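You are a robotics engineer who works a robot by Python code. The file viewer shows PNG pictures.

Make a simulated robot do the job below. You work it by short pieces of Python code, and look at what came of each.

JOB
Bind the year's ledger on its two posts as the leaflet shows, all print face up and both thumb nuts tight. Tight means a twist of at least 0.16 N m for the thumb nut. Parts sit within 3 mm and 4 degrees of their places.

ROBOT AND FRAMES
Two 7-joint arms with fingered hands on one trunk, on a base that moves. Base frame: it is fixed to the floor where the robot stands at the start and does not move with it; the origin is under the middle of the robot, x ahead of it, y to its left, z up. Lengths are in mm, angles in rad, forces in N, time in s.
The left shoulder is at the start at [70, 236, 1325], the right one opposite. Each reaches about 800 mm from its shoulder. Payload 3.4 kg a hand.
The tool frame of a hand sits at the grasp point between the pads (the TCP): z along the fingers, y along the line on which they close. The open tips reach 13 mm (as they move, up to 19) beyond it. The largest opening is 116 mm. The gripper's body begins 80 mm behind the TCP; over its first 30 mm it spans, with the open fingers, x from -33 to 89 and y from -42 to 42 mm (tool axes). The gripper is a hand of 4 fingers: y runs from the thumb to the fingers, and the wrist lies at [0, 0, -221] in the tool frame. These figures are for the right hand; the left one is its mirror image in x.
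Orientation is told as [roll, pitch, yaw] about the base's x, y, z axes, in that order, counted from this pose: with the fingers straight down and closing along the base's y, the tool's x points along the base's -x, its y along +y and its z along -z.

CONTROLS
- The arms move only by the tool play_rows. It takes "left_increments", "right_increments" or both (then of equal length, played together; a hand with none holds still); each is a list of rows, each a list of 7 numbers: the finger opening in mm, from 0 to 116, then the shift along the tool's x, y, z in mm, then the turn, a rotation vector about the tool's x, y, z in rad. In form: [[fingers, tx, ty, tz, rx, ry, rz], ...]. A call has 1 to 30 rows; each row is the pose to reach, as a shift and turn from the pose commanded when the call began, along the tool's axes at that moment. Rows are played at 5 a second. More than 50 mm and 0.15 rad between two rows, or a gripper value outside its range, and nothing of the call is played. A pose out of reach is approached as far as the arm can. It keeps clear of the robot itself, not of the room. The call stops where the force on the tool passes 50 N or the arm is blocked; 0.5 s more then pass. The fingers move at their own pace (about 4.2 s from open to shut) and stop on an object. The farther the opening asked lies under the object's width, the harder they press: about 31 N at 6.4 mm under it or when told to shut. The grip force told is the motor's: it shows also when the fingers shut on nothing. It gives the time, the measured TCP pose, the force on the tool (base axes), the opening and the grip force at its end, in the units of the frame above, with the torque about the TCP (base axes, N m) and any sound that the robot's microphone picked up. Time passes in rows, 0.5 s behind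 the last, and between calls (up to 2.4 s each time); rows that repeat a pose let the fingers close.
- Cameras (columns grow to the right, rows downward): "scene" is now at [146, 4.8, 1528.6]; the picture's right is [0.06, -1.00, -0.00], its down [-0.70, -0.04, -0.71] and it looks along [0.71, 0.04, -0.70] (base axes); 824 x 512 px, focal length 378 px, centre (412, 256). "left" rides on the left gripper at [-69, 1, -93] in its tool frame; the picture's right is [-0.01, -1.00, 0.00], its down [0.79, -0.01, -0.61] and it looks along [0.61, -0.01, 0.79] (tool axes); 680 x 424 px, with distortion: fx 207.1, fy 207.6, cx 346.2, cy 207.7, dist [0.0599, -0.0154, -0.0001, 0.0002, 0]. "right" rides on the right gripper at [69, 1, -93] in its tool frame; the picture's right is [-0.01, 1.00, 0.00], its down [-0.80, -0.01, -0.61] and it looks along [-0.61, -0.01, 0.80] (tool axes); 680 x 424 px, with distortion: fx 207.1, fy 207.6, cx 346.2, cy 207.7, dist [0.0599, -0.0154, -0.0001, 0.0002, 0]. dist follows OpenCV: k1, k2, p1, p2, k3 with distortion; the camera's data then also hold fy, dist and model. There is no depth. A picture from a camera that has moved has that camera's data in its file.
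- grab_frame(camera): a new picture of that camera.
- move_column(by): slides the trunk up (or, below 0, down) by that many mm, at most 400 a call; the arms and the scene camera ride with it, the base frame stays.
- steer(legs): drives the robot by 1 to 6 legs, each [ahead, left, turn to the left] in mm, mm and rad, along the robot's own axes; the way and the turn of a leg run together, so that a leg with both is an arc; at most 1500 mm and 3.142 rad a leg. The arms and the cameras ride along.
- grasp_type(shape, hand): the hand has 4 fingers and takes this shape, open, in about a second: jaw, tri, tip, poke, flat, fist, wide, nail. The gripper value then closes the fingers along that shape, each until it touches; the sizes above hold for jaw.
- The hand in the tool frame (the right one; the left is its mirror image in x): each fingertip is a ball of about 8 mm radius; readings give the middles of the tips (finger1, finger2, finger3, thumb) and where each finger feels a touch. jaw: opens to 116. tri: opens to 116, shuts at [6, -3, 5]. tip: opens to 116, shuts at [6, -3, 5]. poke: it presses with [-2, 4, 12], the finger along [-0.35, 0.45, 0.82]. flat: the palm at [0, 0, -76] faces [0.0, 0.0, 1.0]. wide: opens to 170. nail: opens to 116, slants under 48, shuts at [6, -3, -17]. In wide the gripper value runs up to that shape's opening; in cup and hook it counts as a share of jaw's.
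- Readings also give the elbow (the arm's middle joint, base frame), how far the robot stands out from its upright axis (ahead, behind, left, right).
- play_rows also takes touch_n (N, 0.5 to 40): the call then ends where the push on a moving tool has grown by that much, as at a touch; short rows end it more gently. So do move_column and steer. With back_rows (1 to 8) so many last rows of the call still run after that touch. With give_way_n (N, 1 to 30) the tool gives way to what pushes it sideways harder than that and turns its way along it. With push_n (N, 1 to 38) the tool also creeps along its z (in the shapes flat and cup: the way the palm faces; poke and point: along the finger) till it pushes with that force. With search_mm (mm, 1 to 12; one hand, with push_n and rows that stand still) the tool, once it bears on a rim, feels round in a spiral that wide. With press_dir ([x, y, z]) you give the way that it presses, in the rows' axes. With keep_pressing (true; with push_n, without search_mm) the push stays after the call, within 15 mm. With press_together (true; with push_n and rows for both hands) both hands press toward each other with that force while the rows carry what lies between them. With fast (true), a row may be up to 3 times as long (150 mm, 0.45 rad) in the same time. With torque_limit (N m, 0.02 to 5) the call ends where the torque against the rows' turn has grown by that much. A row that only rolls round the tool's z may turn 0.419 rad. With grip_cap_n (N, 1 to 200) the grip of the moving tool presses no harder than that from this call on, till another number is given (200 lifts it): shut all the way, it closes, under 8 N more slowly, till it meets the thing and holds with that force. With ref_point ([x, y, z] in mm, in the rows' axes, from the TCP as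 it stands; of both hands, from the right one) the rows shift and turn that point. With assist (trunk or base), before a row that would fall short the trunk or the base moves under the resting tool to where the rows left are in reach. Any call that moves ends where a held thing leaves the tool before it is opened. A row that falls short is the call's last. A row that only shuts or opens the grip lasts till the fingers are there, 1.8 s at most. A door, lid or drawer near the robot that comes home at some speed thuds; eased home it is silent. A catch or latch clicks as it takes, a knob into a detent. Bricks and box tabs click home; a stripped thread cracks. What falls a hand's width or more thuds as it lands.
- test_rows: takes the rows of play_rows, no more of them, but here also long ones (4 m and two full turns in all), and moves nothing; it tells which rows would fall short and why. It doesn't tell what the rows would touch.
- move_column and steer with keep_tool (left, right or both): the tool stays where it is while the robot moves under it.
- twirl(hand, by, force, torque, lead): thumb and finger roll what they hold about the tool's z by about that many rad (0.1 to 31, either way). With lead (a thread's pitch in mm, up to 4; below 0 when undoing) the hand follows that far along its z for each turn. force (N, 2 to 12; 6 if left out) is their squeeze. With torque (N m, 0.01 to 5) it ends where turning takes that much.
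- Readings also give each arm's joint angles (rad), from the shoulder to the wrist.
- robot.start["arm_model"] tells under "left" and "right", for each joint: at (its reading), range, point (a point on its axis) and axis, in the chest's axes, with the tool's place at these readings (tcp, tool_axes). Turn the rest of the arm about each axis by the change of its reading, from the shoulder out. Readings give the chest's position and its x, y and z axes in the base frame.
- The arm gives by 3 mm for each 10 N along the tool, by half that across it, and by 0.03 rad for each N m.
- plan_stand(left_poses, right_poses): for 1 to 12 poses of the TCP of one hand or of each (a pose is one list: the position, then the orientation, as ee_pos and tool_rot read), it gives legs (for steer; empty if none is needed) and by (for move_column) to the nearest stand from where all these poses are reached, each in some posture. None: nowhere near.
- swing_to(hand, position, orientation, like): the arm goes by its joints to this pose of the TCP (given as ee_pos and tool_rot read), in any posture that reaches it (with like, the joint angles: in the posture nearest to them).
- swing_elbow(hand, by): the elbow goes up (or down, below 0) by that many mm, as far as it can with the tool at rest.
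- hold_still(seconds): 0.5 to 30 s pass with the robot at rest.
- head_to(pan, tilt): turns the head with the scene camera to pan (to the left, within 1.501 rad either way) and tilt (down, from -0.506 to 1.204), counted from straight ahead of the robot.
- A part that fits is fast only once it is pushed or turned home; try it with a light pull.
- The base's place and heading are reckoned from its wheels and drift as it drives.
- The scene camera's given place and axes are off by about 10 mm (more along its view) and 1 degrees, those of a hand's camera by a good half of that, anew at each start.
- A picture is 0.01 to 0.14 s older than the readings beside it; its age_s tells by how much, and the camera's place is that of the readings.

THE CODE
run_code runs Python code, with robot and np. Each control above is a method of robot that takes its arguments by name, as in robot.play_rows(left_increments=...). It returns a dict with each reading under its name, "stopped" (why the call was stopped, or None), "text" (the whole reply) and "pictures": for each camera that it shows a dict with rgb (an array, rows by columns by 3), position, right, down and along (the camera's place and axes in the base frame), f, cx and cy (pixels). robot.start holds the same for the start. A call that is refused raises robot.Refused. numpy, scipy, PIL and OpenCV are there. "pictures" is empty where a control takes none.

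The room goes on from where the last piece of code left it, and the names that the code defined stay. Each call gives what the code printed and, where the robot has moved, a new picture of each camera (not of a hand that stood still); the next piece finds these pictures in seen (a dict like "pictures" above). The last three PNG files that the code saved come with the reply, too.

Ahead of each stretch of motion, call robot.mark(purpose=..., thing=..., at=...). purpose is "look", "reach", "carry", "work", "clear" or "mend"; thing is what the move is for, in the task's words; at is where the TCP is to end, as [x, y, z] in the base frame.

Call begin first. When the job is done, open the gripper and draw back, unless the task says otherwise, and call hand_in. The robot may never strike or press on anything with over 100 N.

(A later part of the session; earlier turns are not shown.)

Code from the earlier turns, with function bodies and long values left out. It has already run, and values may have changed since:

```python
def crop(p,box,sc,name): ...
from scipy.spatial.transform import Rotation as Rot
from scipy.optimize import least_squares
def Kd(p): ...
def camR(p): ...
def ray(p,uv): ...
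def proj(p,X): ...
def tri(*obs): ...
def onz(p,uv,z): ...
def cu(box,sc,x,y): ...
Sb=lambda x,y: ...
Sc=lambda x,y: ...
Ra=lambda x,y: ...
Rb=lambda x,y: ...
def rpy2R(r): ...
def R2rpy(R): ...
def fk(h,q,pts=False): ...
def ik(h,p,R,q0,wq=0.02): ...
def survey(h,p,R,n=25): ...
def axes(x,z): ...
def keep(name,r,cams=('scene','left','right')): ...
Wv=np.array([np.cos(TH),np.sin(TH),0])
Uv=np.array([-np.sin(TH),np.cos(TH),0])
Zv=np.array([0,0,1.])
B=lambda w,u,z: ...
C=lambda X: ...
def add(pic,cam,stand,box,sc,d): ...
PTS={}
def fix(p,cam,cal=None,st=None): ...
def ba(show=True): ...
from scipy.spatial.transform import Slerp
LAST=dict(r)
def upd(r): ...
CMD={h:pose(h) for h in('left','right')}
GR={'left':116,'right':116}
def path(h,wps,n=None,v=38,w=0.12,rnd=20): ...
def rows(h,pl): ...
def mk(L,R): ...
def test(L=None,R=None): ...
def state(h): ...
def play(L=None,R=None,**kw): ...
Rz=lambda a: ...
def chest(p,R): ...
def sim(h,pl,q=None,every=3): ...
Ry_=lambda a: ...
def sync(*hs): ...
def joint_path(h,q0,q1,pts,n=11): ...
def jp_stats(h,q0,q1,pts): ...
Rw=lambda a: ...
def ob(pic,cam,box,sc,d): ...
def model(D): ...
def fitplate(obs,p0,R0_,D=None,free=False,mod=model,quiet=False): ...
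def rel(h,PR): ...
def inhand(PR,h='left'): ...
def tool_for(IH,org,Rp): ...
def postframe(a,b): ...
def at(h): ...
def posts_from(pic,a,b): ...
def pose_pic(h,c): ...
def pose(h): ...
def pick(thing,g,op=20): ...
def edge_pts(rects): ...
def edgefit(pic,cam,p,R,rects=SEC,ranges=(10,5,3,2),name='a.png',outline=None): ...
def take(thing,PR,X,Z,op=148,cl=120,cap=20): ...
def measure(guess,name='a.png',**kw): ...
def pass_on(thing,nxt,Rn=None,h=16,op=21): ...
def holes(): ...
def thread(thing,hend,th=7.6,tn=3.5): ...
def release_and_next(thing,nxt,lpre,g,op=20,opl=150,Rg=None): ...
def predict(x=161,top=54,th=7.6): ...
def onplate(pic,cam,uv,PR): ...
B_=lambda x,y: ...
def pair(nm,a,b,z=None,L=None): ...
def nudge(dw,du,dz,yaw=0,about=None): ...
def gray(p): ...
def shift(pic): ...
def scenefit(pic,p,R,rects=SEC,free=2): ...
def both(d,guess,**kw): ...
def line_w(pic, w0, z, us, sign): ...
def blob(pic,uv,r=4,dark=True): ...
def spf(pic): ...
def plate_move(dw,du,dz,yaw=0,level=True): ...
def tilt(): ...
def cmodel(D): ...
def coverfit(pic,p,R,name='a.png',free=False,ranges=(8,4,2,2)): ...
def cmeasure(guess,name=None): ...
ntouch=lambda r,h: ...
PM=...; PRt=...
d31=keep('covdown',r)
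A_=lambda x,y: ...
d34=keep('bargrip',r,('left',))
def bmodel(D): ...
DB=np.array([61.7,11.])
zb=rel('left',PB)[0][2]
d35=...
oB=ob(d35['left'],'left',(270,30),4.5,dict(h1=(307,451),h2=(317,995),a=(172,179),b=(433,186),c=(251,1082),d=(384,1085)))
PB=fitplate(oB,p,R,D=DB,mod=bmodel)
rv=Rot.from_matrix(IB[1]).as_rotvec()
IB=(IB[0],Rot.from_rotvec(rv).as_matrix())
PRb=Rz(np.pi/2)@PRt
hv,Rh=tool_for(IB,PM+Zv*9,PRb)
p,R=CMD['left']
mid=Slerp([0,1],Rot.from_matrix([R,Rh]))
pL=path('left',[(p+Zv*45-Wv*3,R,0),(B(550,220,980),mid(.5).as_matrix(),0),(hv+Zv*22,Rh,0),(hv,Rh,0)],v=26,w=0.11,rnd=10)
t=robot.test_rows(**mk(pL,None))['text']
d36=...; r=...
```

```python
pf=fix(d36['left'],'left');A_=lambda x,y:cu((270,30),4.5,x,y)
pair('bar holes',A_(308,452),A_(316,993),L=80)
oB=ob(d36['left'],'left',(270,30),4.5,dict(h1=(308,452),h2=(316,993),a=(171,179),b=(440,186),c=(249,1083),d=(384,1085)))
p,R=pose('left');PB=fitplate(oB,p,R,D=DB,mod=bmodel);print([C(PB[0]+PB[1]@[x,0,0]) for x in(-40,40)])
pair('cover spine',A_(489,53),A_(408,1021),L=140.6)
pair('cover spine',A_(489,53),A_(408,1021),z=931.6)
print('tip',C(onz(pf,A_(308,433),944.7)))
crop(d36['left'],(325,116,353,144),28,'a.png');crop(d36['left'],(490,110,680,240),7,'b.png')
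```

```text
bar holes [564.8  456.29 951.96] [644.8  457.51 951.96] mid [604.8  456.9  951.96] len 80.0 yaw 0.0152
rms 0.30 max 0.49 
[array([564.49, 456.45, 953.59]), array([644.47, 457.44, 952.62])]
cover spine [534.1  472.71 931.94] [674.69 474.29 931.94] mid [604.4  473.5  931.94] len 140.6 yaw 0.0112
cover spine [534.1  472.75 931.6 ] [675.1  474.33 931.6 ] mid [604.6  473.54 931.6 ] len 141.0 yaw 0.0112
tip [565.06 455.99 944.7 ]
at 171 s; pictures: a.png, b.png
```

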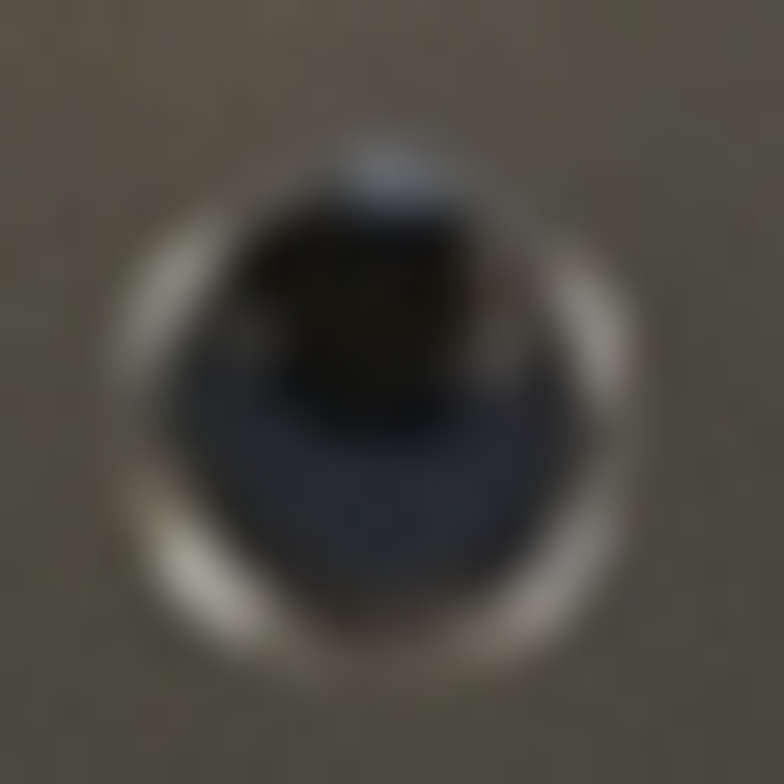

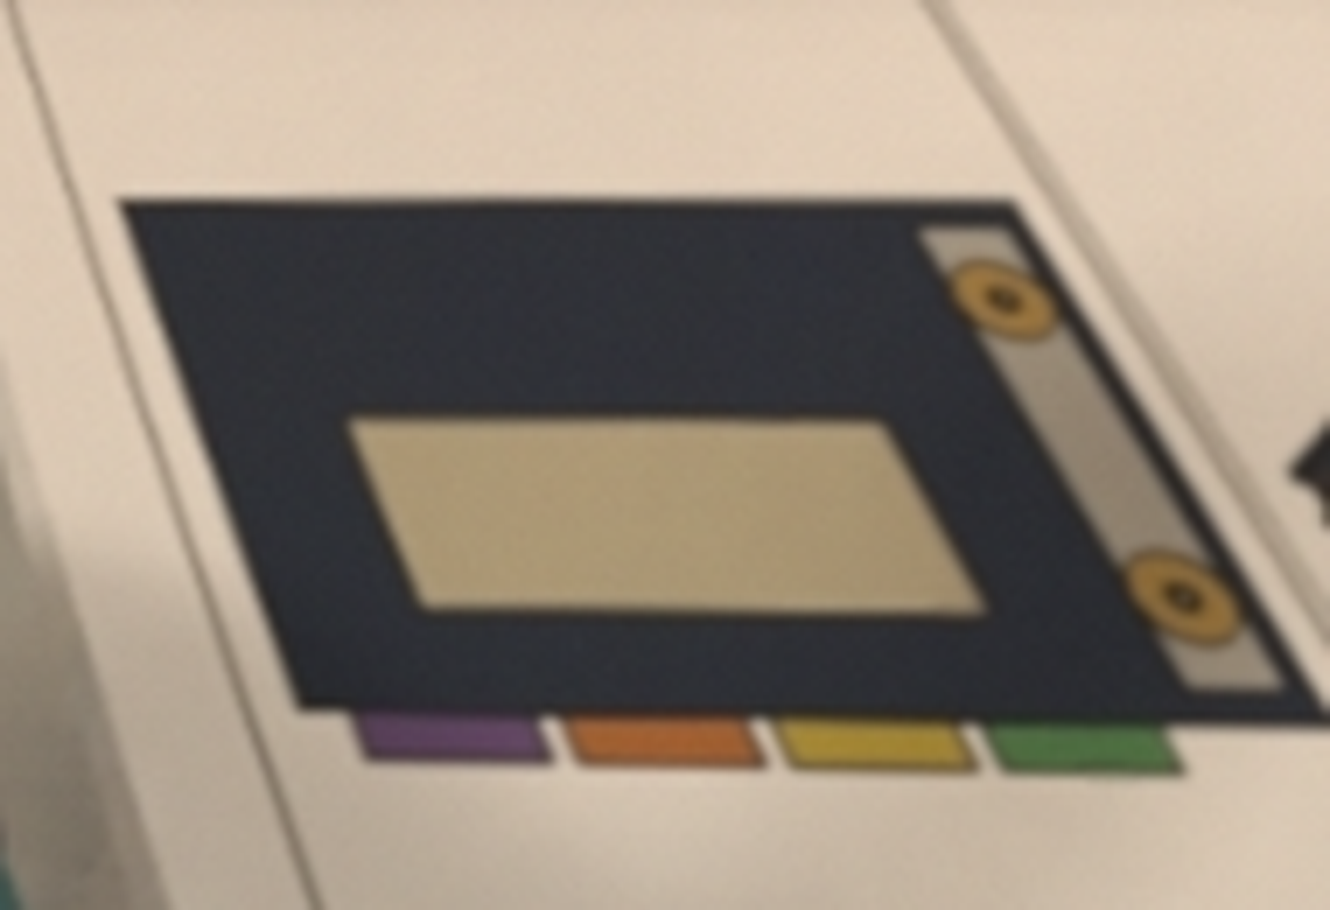

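```python
r=play(L=[nudge(0.2,-0.3,-z) for z in(1.8,3.3,4.6,5.9,7.2,8.4,9.4)],touch_n=2)
d37=keep('bardown',r);crop(d37['left'],(270,30,430,300),4.5,'a.png')
```

```text
left wuz [605.7  455.35 945.68] cmd [605.7  455.35 945.68] drot [0.0, 0.0, 0.0] F [-0.75  1.22 -0.4 ] T [-0.02  0.03  0.02] w 19.1 g 11.9 
  tips [[-19.6, 16.8, 3.7], [19.3, 15.7, 2.9], [19.0, -15.6, 4.0], [-20.0, -17.1, 3.6]] q [0.511, 0.981, -0.675, 1.665, 1.066, -1.546, -1.127]
t 173.4 stopped stopped in row 7 (left hand): the force on the tool changed by as much as was asked; the commanded pose now lies on the row's line, as far along as the tool got {'left_touch': [[-18.9, 10.8, 3.2], [18.3, 10.7, 4.5], [18.5, -11.1, 3.9], [-19.1, -10.9, 3.8]], "left joints allow a turn about the tool's z of": [1.92, -5.061], 'stopped in row 7 (left hand)': "the force on the tool changed by as much as was asked; the commanded pose now lies on the row's line, as far along as the tool got"}
at 173 s; pictures: scene, left, a.png
```

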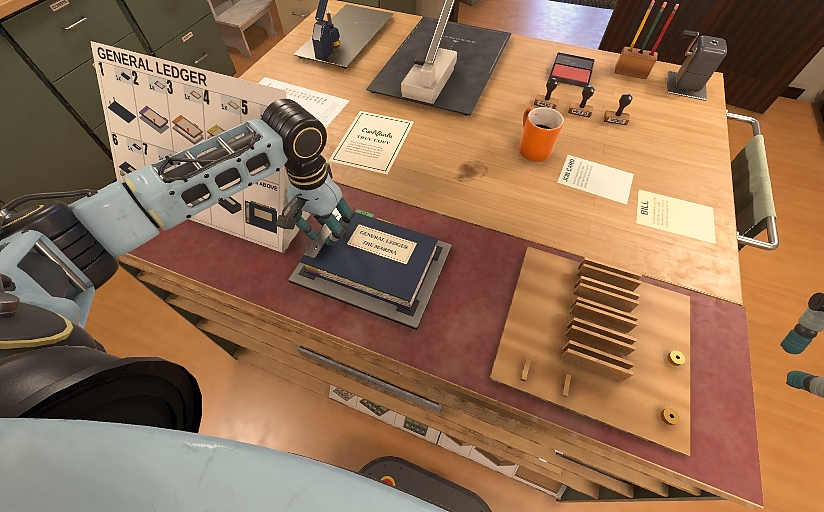

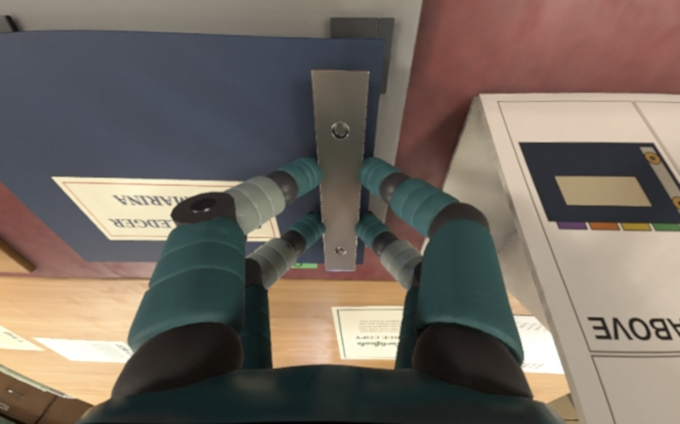

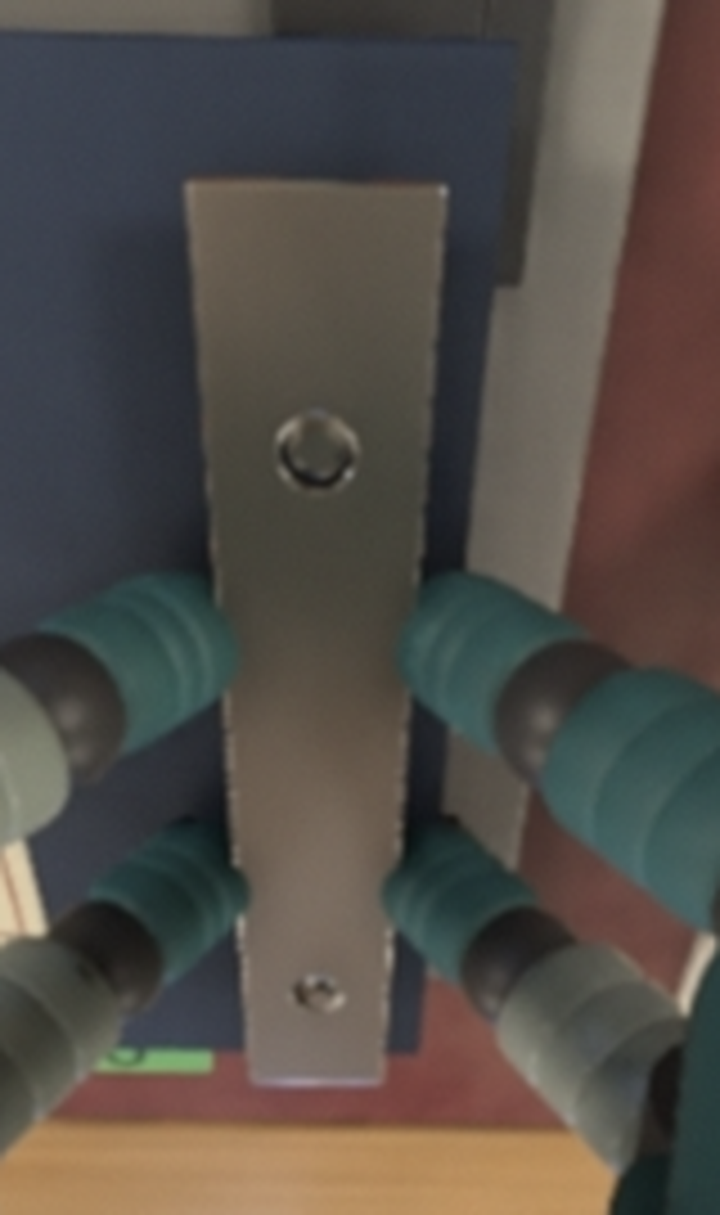

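```python
p,R=CMD['left'];GR['left']=34
RN=Rz(0.012)@axes(Uv,-Zv)
aw=B(600,405,995)
robot.mark(purpose='clear',thing='binding bar',at=aw.tolist())
pL=[(p,R,34)]+path('left',[(p+Zv*30,R,40),(aw,Rz(0.45)@R,70)],v=18,w=0.12,rnd=8)
r=play(L=pL)
d38=keep('barfree',r);crop(d38['left'],(280,10,520,260),5,'a.png')
```

```text
left wuz [600.14 405.12 996.55] cmd [600. 405. 995.] drot [0.0073, -0.0017, -0.0038] F [0.02 0.71 0.4 ] T [ 0.01  0.04 -0.01] w 69.1 g 0.1 
  tips [[-18.9, 43.1, 4.9], [18.8, 42.6, 4.1], [19.2, -43.3, 5.1], [-19.7, -43.5, 5.1]] q [0.546, 0.918, -0.621, 1.833, 1.047, -1.73, -0.531]
t 176.4 stopped None {"left joints allow a turn about the tool's z of": [2.443, -3.665]}
at 176 s; pictures: scene, left, a.png
```

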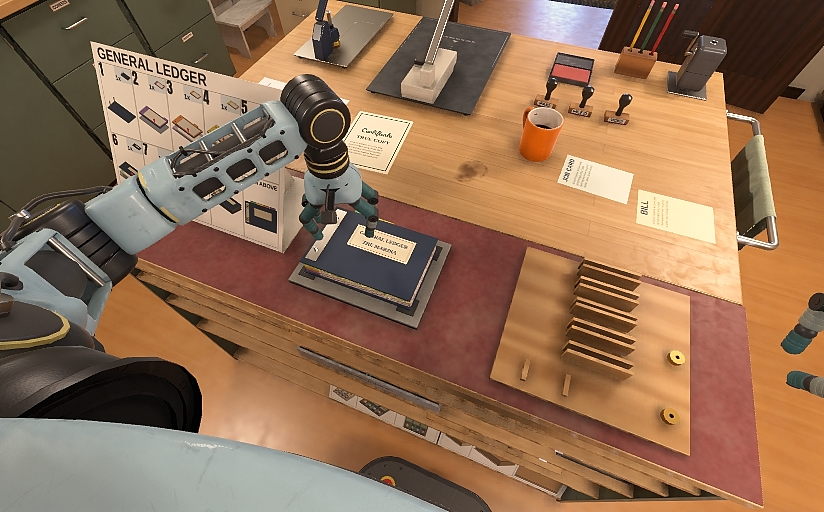

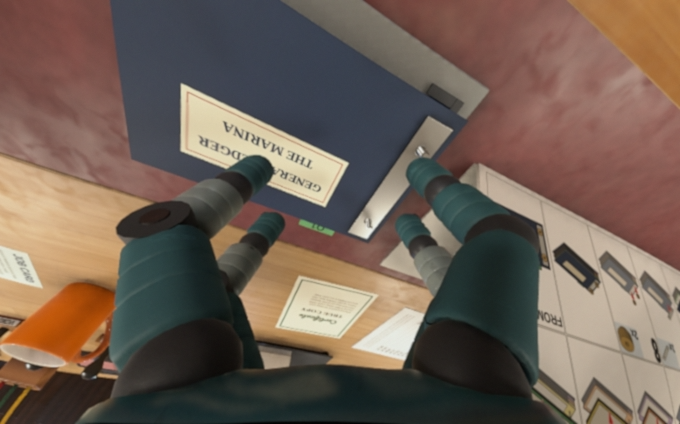

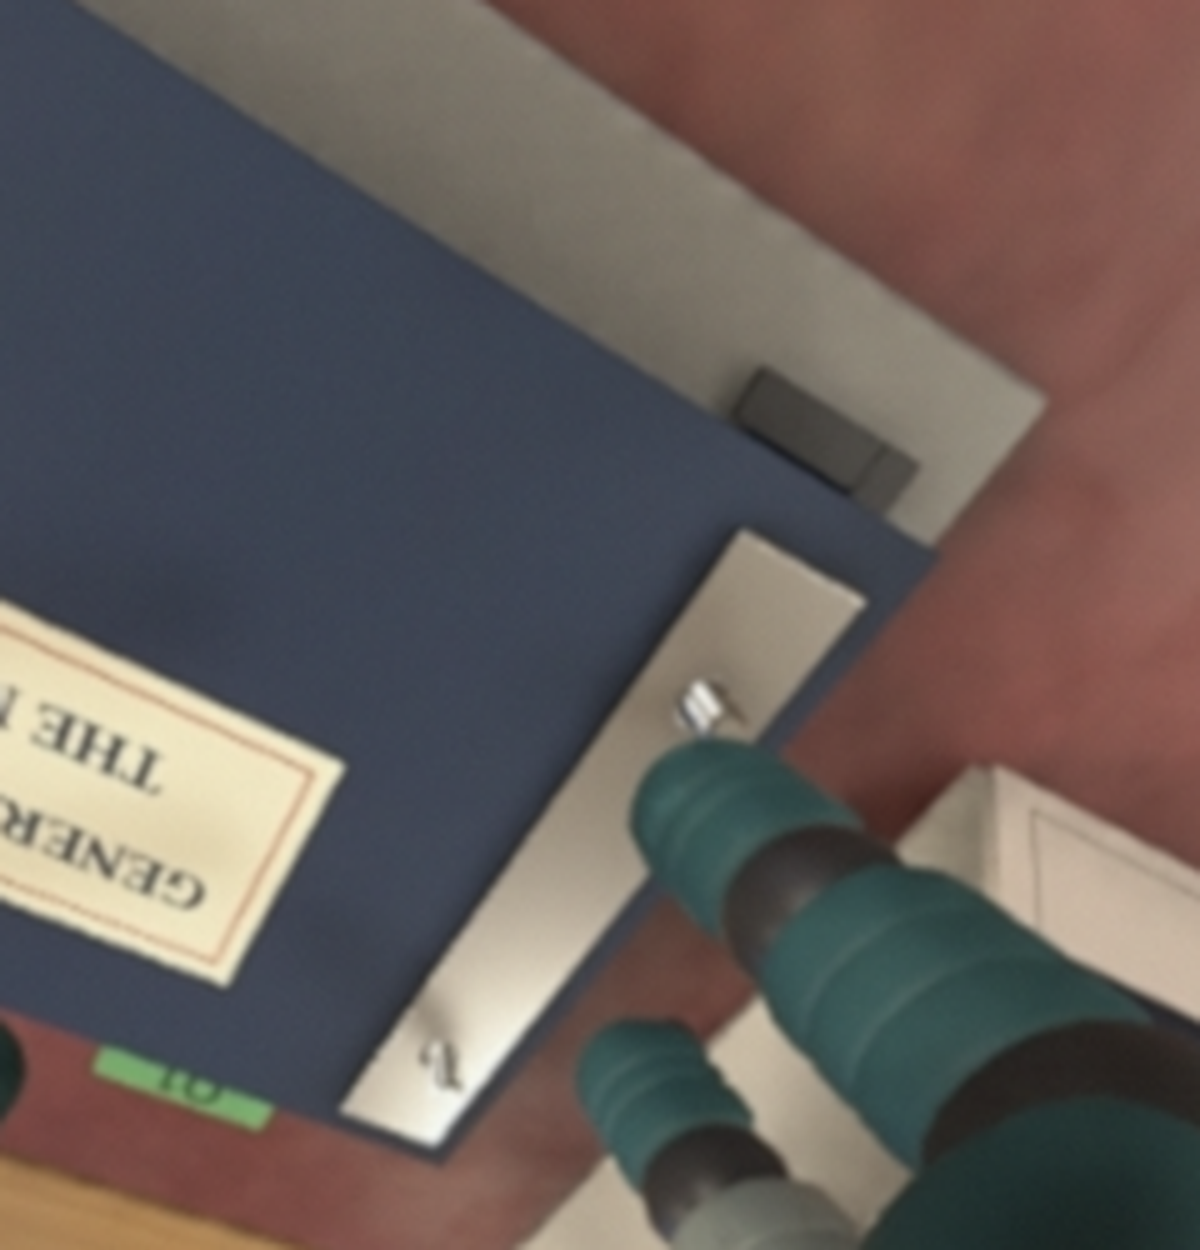

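```python
oB=ob(d38['left'],'left',(280,10),5,dict(a=(742,528),b=(870,602),c=(339,1112),d=(434,1150)))
PB=fitplate(oB,PM-Zv*9,PRb,D=DB,mod=bmodel);print([C(PB[0]+PB[1]@[x,0,0]) for x in(-40,40)])
print(C(PTS['nut1']),C(PTS['nut2']))
pf=fix(d31['right'],'right');print('base front',[C(onz(pf,(388,110),z)) for z in(100,200,300)])
q0=np.array(LAST['left_joint angles'])
for dw,du,dz in[(0,-200,0),(20,-200,0),(20,-220,0)]:
    print(dw,du,dz)
    for tg in[(524,-165,900),(623,-171,900),(565,461,947),(645,462,947)]:
        q,e,m=ik('left',*chest(B(*tg)-B(dw,du,dz),RN),np.array([.9,.5,-1.2,1.2,1,-1.4,.5]));print('  ',tg,q,round(e,1),round(m,2))
```

```text
rms 0.03 max 0.05 
[array([566.53, 455.08, 937.23]), array([646.52, 456.24, 936.76])]
[ 524.69 -171.29  901.13] [ 623.56 -177.07  901.17]
base front [array([309.04,  18.37, 100.  ]), array([327.51,  -4.6 , 200.  ]), array([345.98, -27.58, 300.  ])]
0 -200 0
   (524, -165, 900) [ 0.77  0.   -1.33  1.38  0.75 -1.6   1.28] 0.0 0.41
   (623, -171, 900) [ 0.96 -0.21 -1.28  0.81  0.86 -1.43  0.99] 0.0 0.2
   (565, 461, 947) [ 0.76  1.36 -1.1   1.3   1.5  -1.22 -0.07] 0.0 0.79
   (645, 462, 947) [ 0.93  0.98 -0.97  0.8   1.29 -1.37 -0.25] 0.0 0.64
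20 -200 0
   (524, -165, 900) [ 0.74  0.02 -1.34  1.46  0.72 -1.62  1.32] 0.0 0.39
   (623, -171, 900) [ 0.92 -0.15 -1.29  0.96  0.84 -1.47  1.06] 0.0 0.25
   (565, 461, 947) [ 0.77  1.44 -1.17  1.39  1.55 -1.16 -0.05] 0.0 0.84
   (645, 462, 947) [ 0.86  1.08 -0.97  0.96  1.34 -1.35 -0.19] 0.0 0.66
20 -220 0
   (524, -165, 900) [ 0.73  0.09 -1.33  1.53  0.73 -1.63  1.32] 0.0 0.38
   (623, -171, 900) [ 0.9  -0.07 -1.29  1.06  0.84 -1.49  1.07] 0.0 0.33
   (565, 461, 947) [ 0.76  1.42 -1.14  1.3   1.56 -1.17 -0.13] 0.0 0.83
   (645, 462, 947) [ 0.89  1.05 -0.96  0.84  1.33 -1.36 -0.28] 0.0 0.65
at 176 s; pictures: none, as the robot has not moved
```

```python
robot.mark(purpose='reach',thing='thumb nut',at=B(623,-171,900).tolist())
r=upd(robot.steer(legs=[[15,-205,0]]));print(r['stopped'],r['robot x, y, heading'],r['chest position'])
r=upd(robot.grasp_type(shape='tip',hand='left'));GR['left']=116
sync('left','right');state('left')
d39=keep('stand2',r)
```

```text
None [149.7, -115.9, -0.127] [152.7, -116.4, 1324.6]
left wuz [614.13 197.85 997.25] cmd [614.13 197.85 997.25] drot [0.0, 0.0, 0.0] F [0.29 0.14 1.1 ] T [-0.    0.02 -0.01] w 115.7 g 0.0 
  tips [[-19.3, 65.9, 5.3], [19.3, 66.1, 3.5], [18.5, -66.6, 4.6], [-19.0, -66.1, 5.7]] q [0.546, 0.92, -0.62, 1.833, 1.052, -1.73, -0.532]
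at 179 s; pictures: scene, right, left
```

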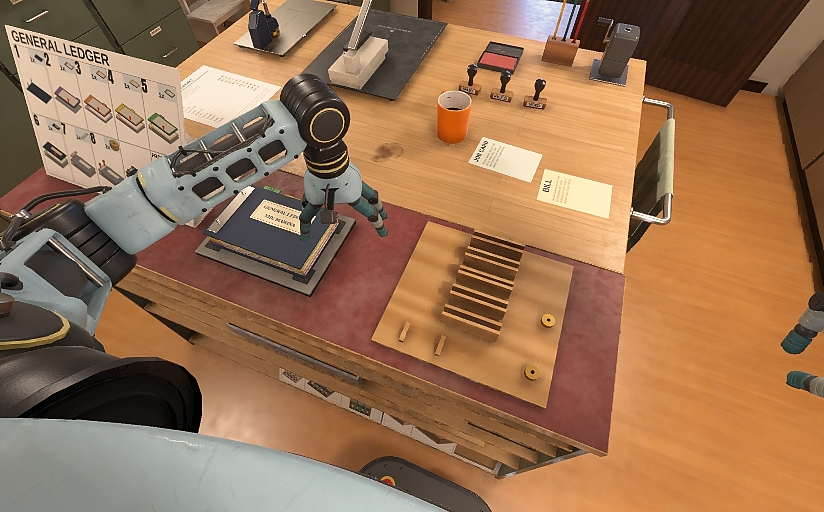

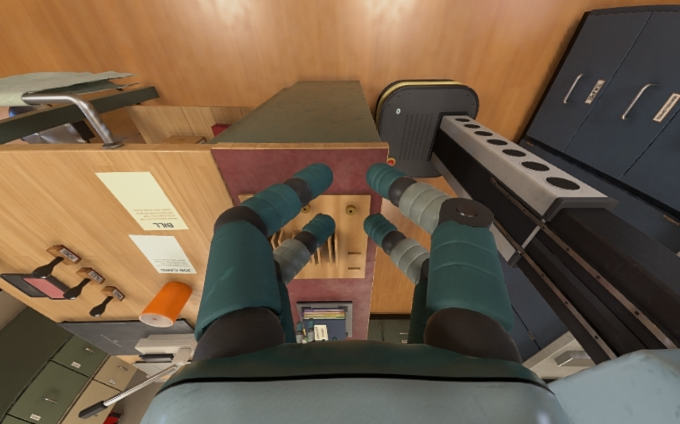

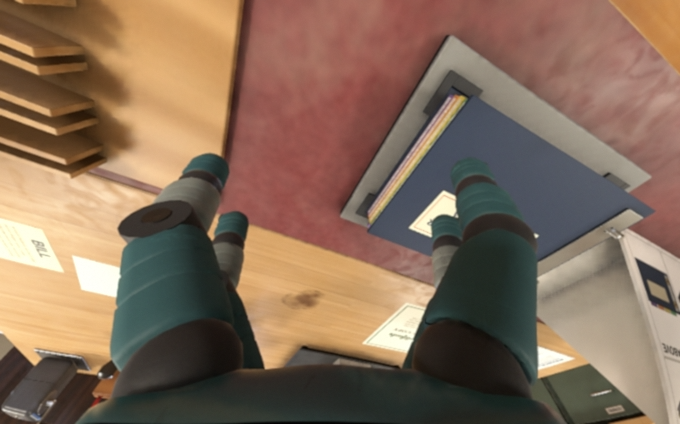

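```python
pf=fix(d39['left'],'left');ps=fix(d39['scene'],'scene')
print('jig',C(onz(pf,(452,35),891.8)-PTS['jFR']),C(onz(pf,(652,177),891.8)-PTS['jFL']),C(onz(pf,(340.5,217),891.8)-PTS['jBR']))
n2=onz(ps,blob(d39['scene'],(549,320),3),901.2);n1=onz(ps,blob(d39['scene'],(532,372),3),901.2);print(C(n2-PTS['nut2']),C(n1-PTS['nut1']))
hn=n2+RN@[6,3,0];hn[2]=945
pL=path('left',[(B(615,-60,985),Rz(-.3)@RN,50),(hn+Zv*30,RN,36),(hn,RN,36)],v=26,rnd=12)
t=robot.test_rows(**mk(pL,None))['text'];print(len(pL),t)
if 'short' not in t and np.linalg.norm(n2-PTS['nut2'])<12:
    r=play(L=pL);d40=keep('nuthov',r);crop(d40['left'],(240,80,460,290),5.5,'a.png')
```

```text
jig [-0.26  0.72 -0.33] [ 0.89  1.27 -0.3 ] [ 0.2  -0.13 -0.38]
[-1.1  -1.59  0.03] [-1.24 -1.11  0.07]
18 every row is in reach
left fingertips at the last pose, as now bent (base frame): [[664.0, -272.0, 938.0], [668.0, -234.0, 939.0], [537.0, -220.0, 938.0], [533.0, -258.0, 938.0]]
left wuz [ 627.93 -171.7   941.  ] cmd [ 625.39 -172.62  945.  ] drot [0.0, 0.0006, 0.0004] F [0.4  0.05 0.2 ] T [ 0.   -0.01 -0.02] w 34.9 g 0.0 
  tips [[-19.1, 25.9, 5.1], [19.1, 25.8, 5.7], [19.0, -25.1, 4.9], [-19.0, -26.3, 5.7]] q [0.794, -0.176, -0.97, 1.087, 0.55, -1.696, 0.958]
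t 184.2 stopped None {"left joints allow a turn about the tool's z of": [4.189, -1.047]}
at 184 s; pictures: scene, left, a.png
```

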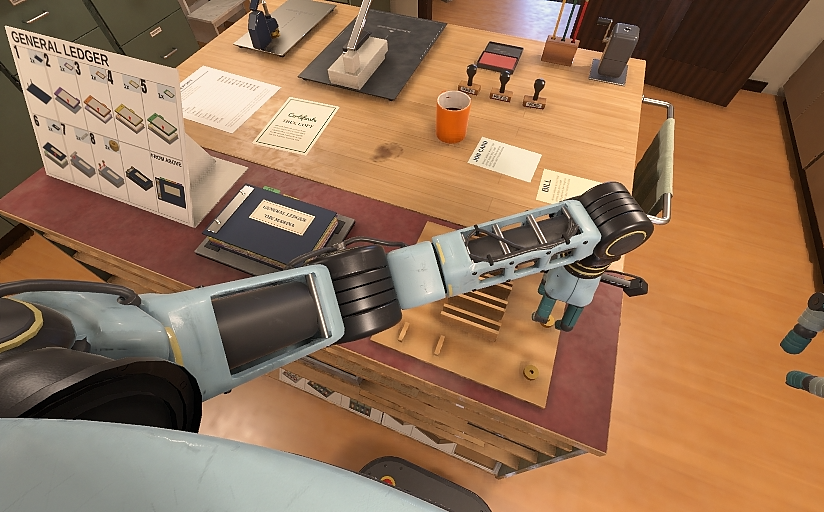

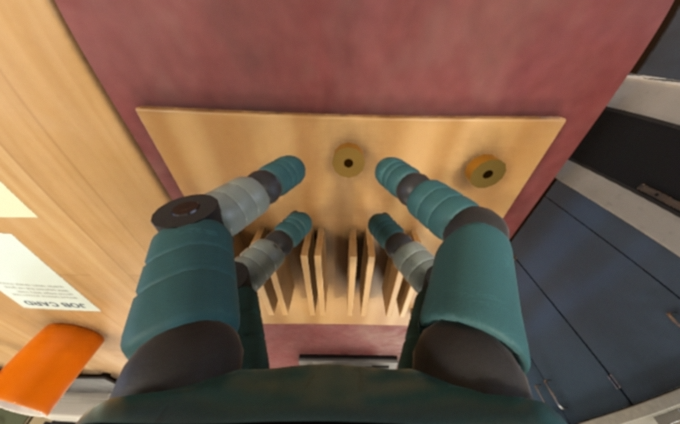

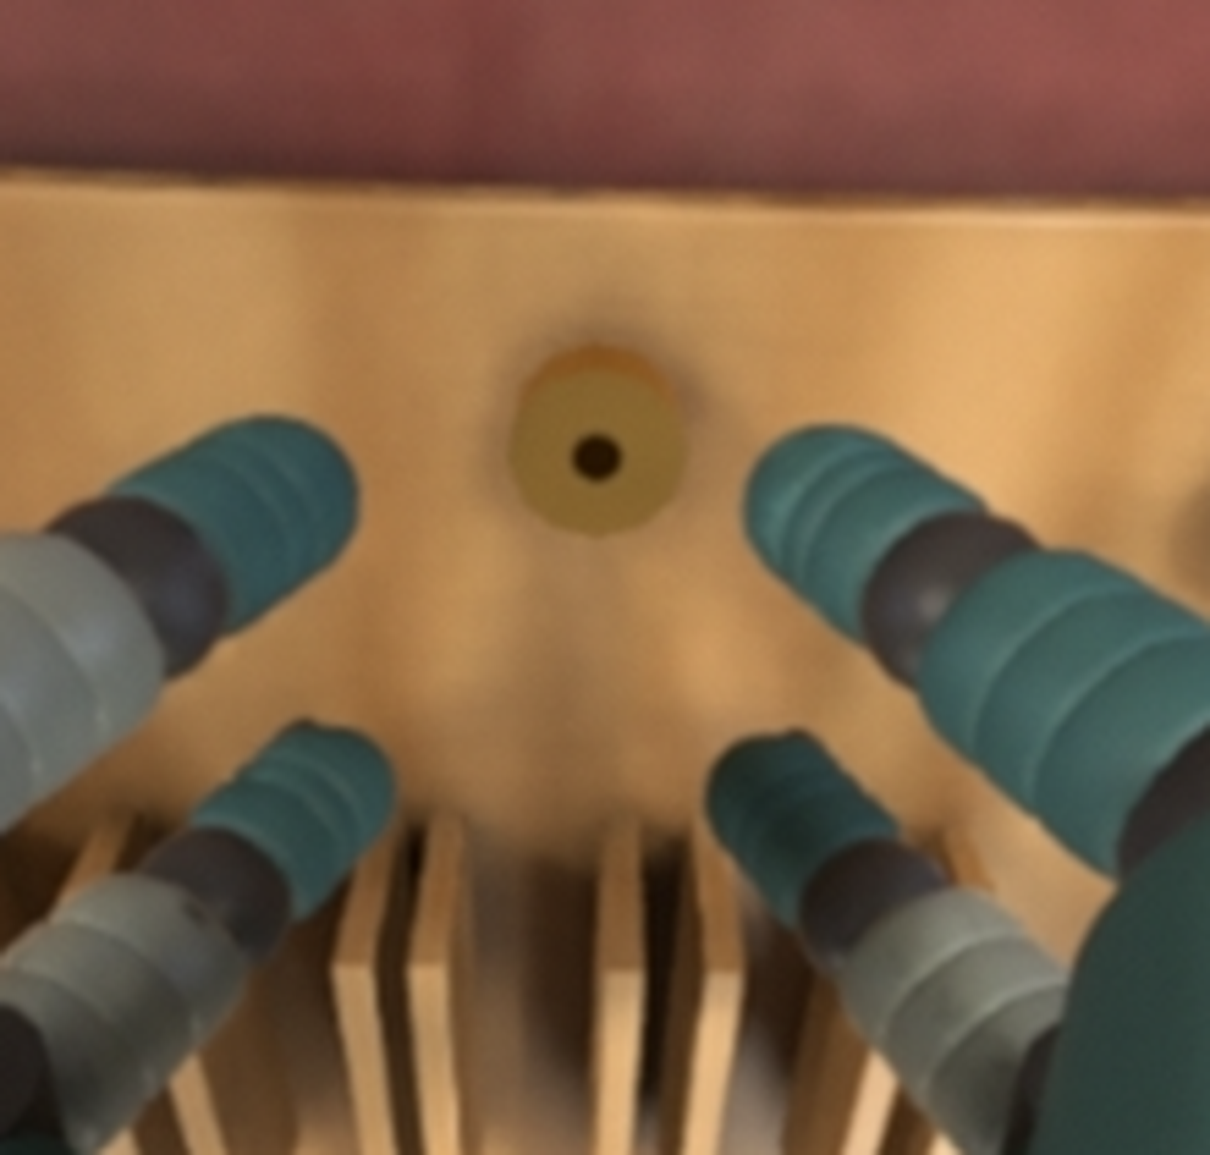

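```python
pf=fix(d40['left'],'left');A_=lambda x,y:cu((240,80),5.5,x,y)
pair('board',(135.5,108.5),(566.5,120),L=np.linalg.norm(PTS['boardBR']-PTS['boardFR']))
pair('nuts',A_(596,457),tuple(blob(d40['left'],(488,174),7)),L=np.linalg.norm(PTS['nut1']-PTS['nut2']))
nt=onz(pf,A_(596,457),900.8);print(C(nt),[C(onz(pf,A_(*uv),900.8)-nt) for uv in((509,450),(686,450),(596,536),(596,368))])
print('foot',C(onz(pf,A_(596,344),888)-nt))
p,R=pose('left');print((proj(pf,p+np.array(LAST['left_fingertips'])@R.T)-(240,80))*5.5)
g=nt-RN@[-19,0,0];g[2]=900.8-3.3+4.7
sync('left')
r=play(L=path('left',[(g+Zv*18,RN,34),(g,RN,34)],v=10,rnd=4))
d41=keep('nutlow',r);crop(d41['left'],(240,80,460,290),5.5,'a.png')
```

```text
board [ 759.39 -202.93  886.09] [ 481.91 -204.53  886.09] mid [ 620.65 -203.73  886.09] len 277.5 yaw 0.0057
nuts [ 622.84 -177.68  899.76] [ 524.   -171.5   899.76] mid [ 573.42 -174.59  899.76] len 99.0 yaw -0.0626
[ 622.86 -178.17  900.8 ] [array([10.92, -0.58,  0.  ]), array([-11.21,  -1.28,   0.  ]), array([-0.41, 11.17,  0.  ]), array([  0.42, -11.37,   0.  ])]
foot [  0.3  -9.6 -12.8]
[[270.61 487.91]
 [322.72 788.77]
 [765.68 800.  ]
 [823.52 496.48]]
left wuz [ 621.04 -159.57  904.4 ] cmd [ 622.63 -159.18  902.2 ] drot [0.0017, 0.0021, 0.0011] F [-0.08  0.69 -0.6 ] T [-0.02 -0.   -0.02] w 33.1 g 0.0 
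  tips [[-19.7, 24.3, 5.1], [19.1, 24.7, 5.0], [19.0, -25.1, 4.9], [-19.4, -24.6, 5.1]] q [0.733, -0.143, -0.991, 1.075, 0.527, -1.62, 0.941]
t 186.1 stopped None {"left joints allow a turn about the tool's z of": [4.189, -1.222]}
at 186 s; pictures: scene, left, a.png
```

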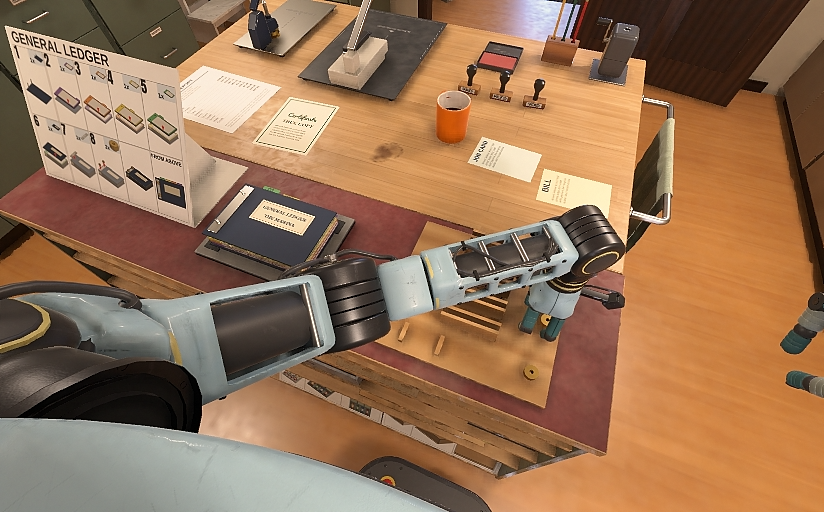

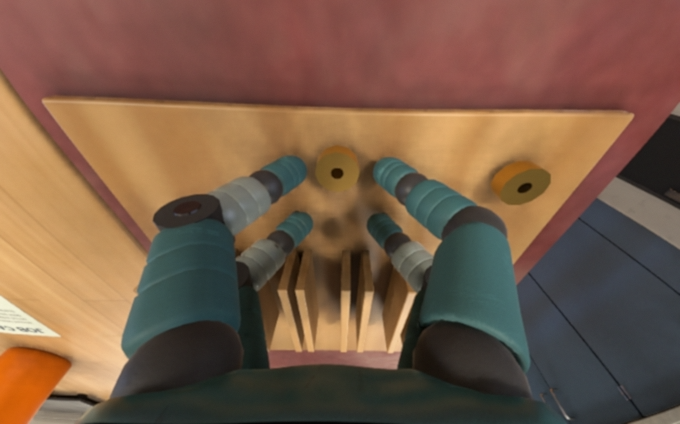

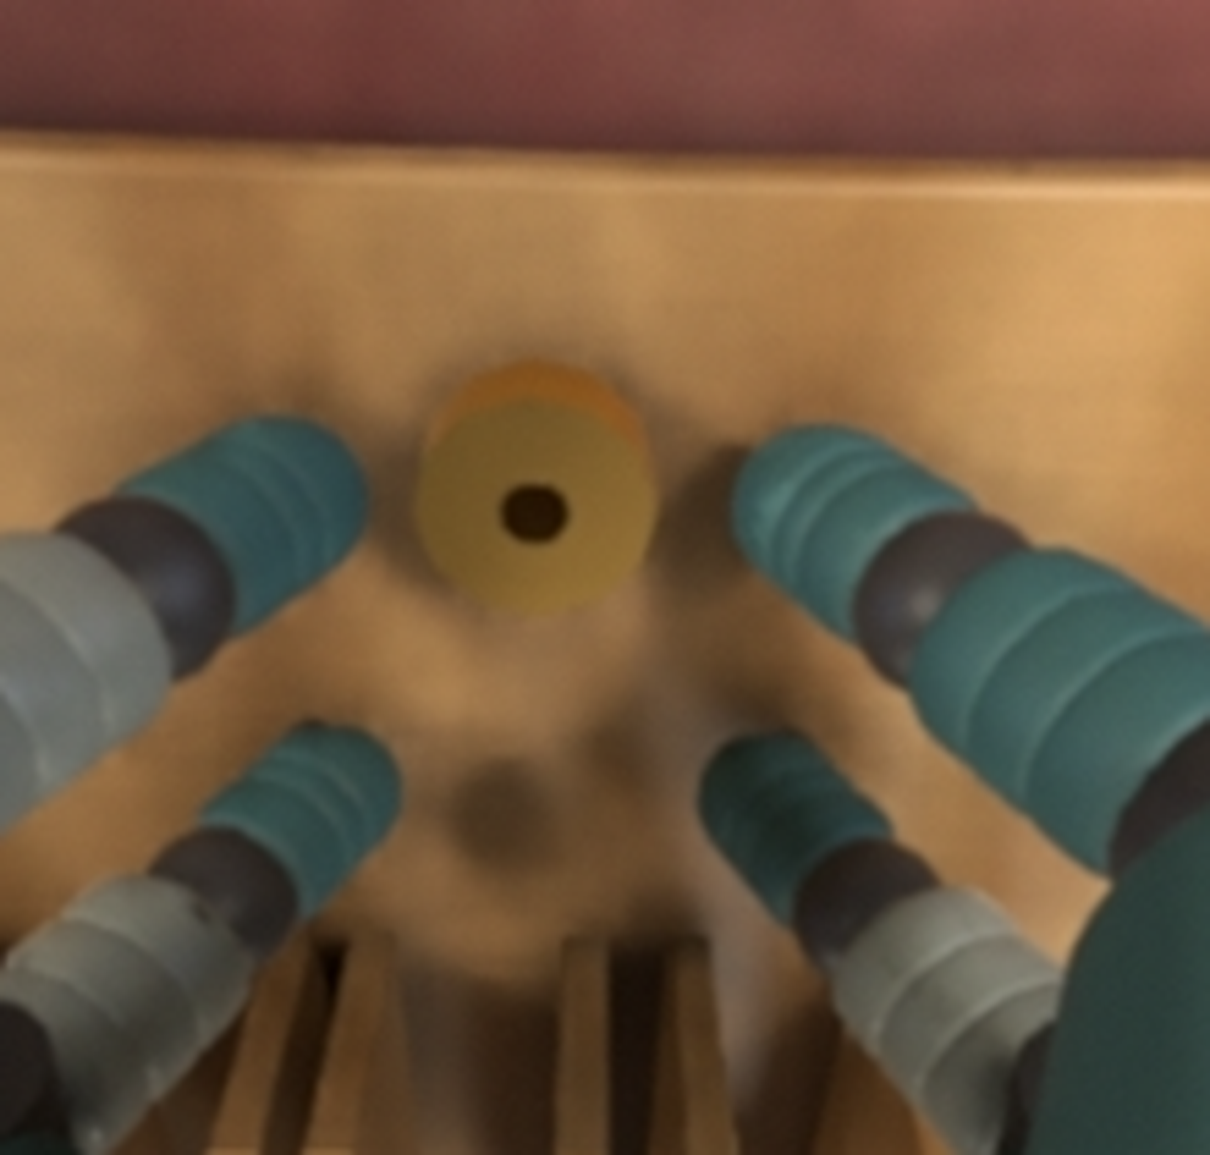

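```python
pf=fix(d41['left'],'left')
pair('board',(42,98.5),(634.5,116.5),L=np.linalg.norm(PTS['boardBR']-PTS['boardFR']))
u1=tuple(blob(d41['left'],(525,188),9))
pair('nuts',A_(535,514),u1,L=np.linalg.norm(PTS['nut1']-PTS['nut2']))
print('stereo',C(tri((pf,u1),(fix(d40['left'],'left'),blob(d40['left'],(488,174),7)))[0]))
p,R=pose('left')
for z in(899.5,900.5,901.5): print(z,R.T@(onz(pf,A_(535,514),z)-p))
```

```text
board [ 758.3  -203.02  887.04] [ 480.82 -203.85  887.04] mid [ 619.56 -203.44  887.04] len 277.5 yaw 0.0030
nuts [ 622.29 -177.33  900.8 ] [ 523.43 -171.34  900.8 ] mid [ 572.86 -174.33  900.8 ] len 99.0 yaw -0.0606
stereo [ 529.28 -174.97  906.69]
899.5 [-17.08   1.08   4.88]
900.5 [-17.61   1.04   3.87]
901.5 [-18.15   1.     2.87]
at 186 s; pictures: none, as the robot has not moved
```

```python
r=play(L=[nudge(0.6,1.1,-2.3)])
dd=keep('nutlow2',r,('left',));pf=fix(dd['left'],'left');p,R=pose('left')
ua=blob(dd['left'],proj(pf,B(622.3,-177.3,900.7))[0],9);ub=blob(dd['left'],proj(pf,B(523.4,-171.3,900.7))[0],11)
z=least_squares(lambda z:np.linalg.norm(onz(pf,ua,z[0])-onz(pf,ub,z[0]))-99.04,[900]).x[0];nh=R.T@(onz(pf,ua,z)-p);print(z,nh)
if abs(nh[0]+19)<1.3 and 0.3<nh[2]<2.8 and not r.get('left_touch'):
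    r=play(L=[(*CMD['left'],0)]*2,grip_cap_n=10)
d42=keep('nutgrip',r,('left',));crop(d42['left'],(240,80,460,290),5.5,'a.png')
```

```text
left wuz [ 621.89 -158.68  901.42] cmd [ 623.23 -158.08  899.9 ] drot [0.0004, 0.0019, 0.0021] F [-0.19 -0.93  0.9 ] T [-0.03  0.01  0.  ] w 33.1 g 0.2 
  tips [[-19.7, 24.3, 5.1], [19.1, 24.7, 5.0], [19.0, -25.1, 4.9], [-19.4, -24.6, 5.1]] q [0.731, -0.141, -0.991, 1.07, 0.525, -1.613, 0.937]
t 186.8 stopped None {'left_touch': [[-18.5, 28.6, 13.6], None, None, None], "left joints allow a turn about the tool's z of": [4.189, -1.222]}
900.1138718859203 [-18.62   0.7    1.3 ]
at 187 s; pictures: scene, a.png
```

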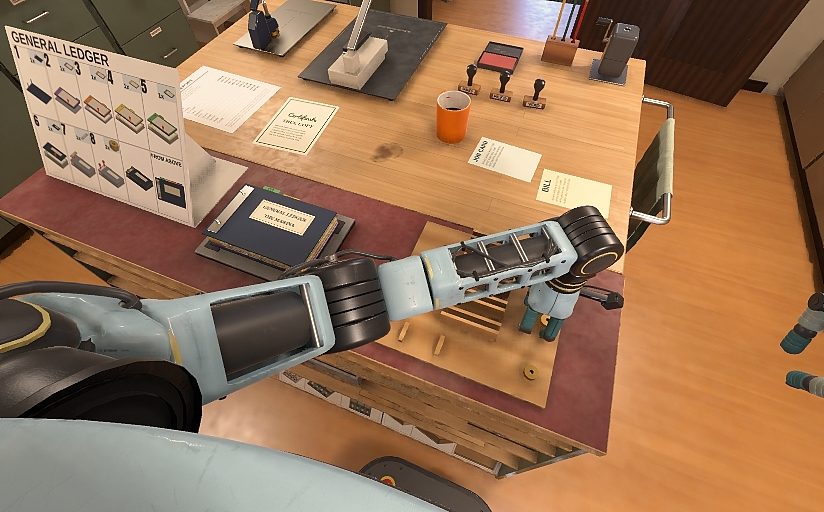

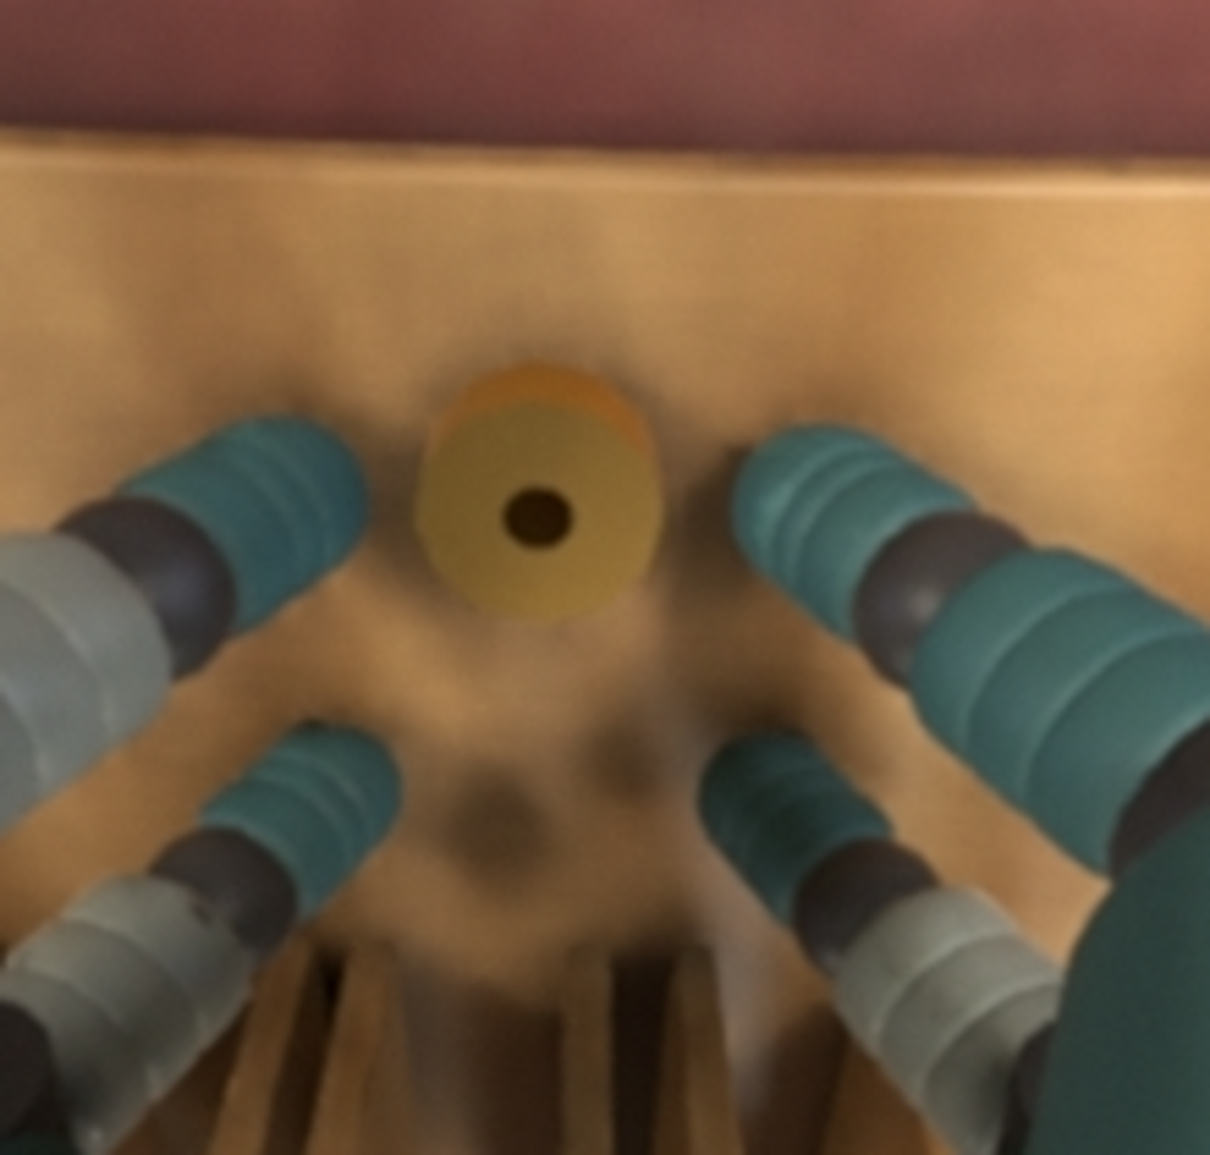

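```python
r=play(L=[(*CMD['left'],0)]*2,grip_cap_n=10)
d42=keep('nutgrip',r,('left',));crop(d42['left'],(240,80,460,290),5.5,'b.png')
tc=r.get('left_touch',[None]*4);P1=B(565,454.9,944.7);P2=B(645,456,944.7)
def carry_nut(Pp,h=27):
    sync('left');p,R=CMD['left'];hv=Pp-RN@[-19,0,13]+Zv*h
    pL=path('left',[(p+Zv*70,R,0),(B(C(hv)[0],250,1000),RN,0),(hv+Zv*12,RN,0),(hv,RN,0)],v=32,rnd=12)
    t=robot.test_rows(**mk(pL,None))['text'];assert 'short' not in t,t
    robot.mark(purpose='carry',thing='thumb nut',at=(hv-Zv*h).tolist())
    return play(L=pL)
if tc[0] and tc[3] and abs(tc[0][1])<13 and abs(tc[3][1])<13:
    r=carry_nut(P2);d43=keep('nutpost',r);crop(d43['left'],(240,60,520,290),5,'a.png')
```

```text
left wuz [ 621.87 -158.56  901.13] cmd [ 623.23 -158.08  899.9 ] drot [0.0007, 0.0018, 0.0022] F [ 0.02 -0.2  -0.2 ] T [ 0.    0.   -0.01] w 12.5 g 4.9 
  tips [[-20.1, 18.6, 4.6], [18.8, 5.1, 4.3], [18.3, -7.1, 3.5], [-19.6, -16.8, 3.8]] q [0.731, -0.141, -0.991, 1.07, 0.525, -1.613, 0.937]
t 189.1 stopped None {'left_mean force': [0.26, -0.38, 1.32], 'left_touch': [[-19.6, 11.8, 4.3], None, None, [-19.7, -11.6, 3.7]], 'right_mean force': [-0.05, -0.1, 0.17], "left joints allow a turn about the tool's z of": [4.189, -1.222]}
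left wuz [647.19 473.84 985.99] cmd [644.77 475.   984.7 ] drot [0.0, 0.0021, -0.0016] F [ 0.02 -0.2  -0.2 ] T [ 0.01  0.01 -0.02] w 11.9 g 4.5 
  tips [[-20.1, 18.6, 4.6], [18.8, 5.1, 4.3], [18.3, -7.1, 3.5], [-19.6, -16.8, 3.8]] q [0.726, 0.993, -0.469, 0.937, 1.033, -1.578, -0.284]
t 195.5 stopped None {'left_touch': [[-18.7, 11.8, 5.3], None, None, [-19.9, -10.7, 4.9]], "left joints allow a turn about the tool's z of": [2.618, -3.491]}
at 195 s; pictures: scene, left, b.png, a.png
```

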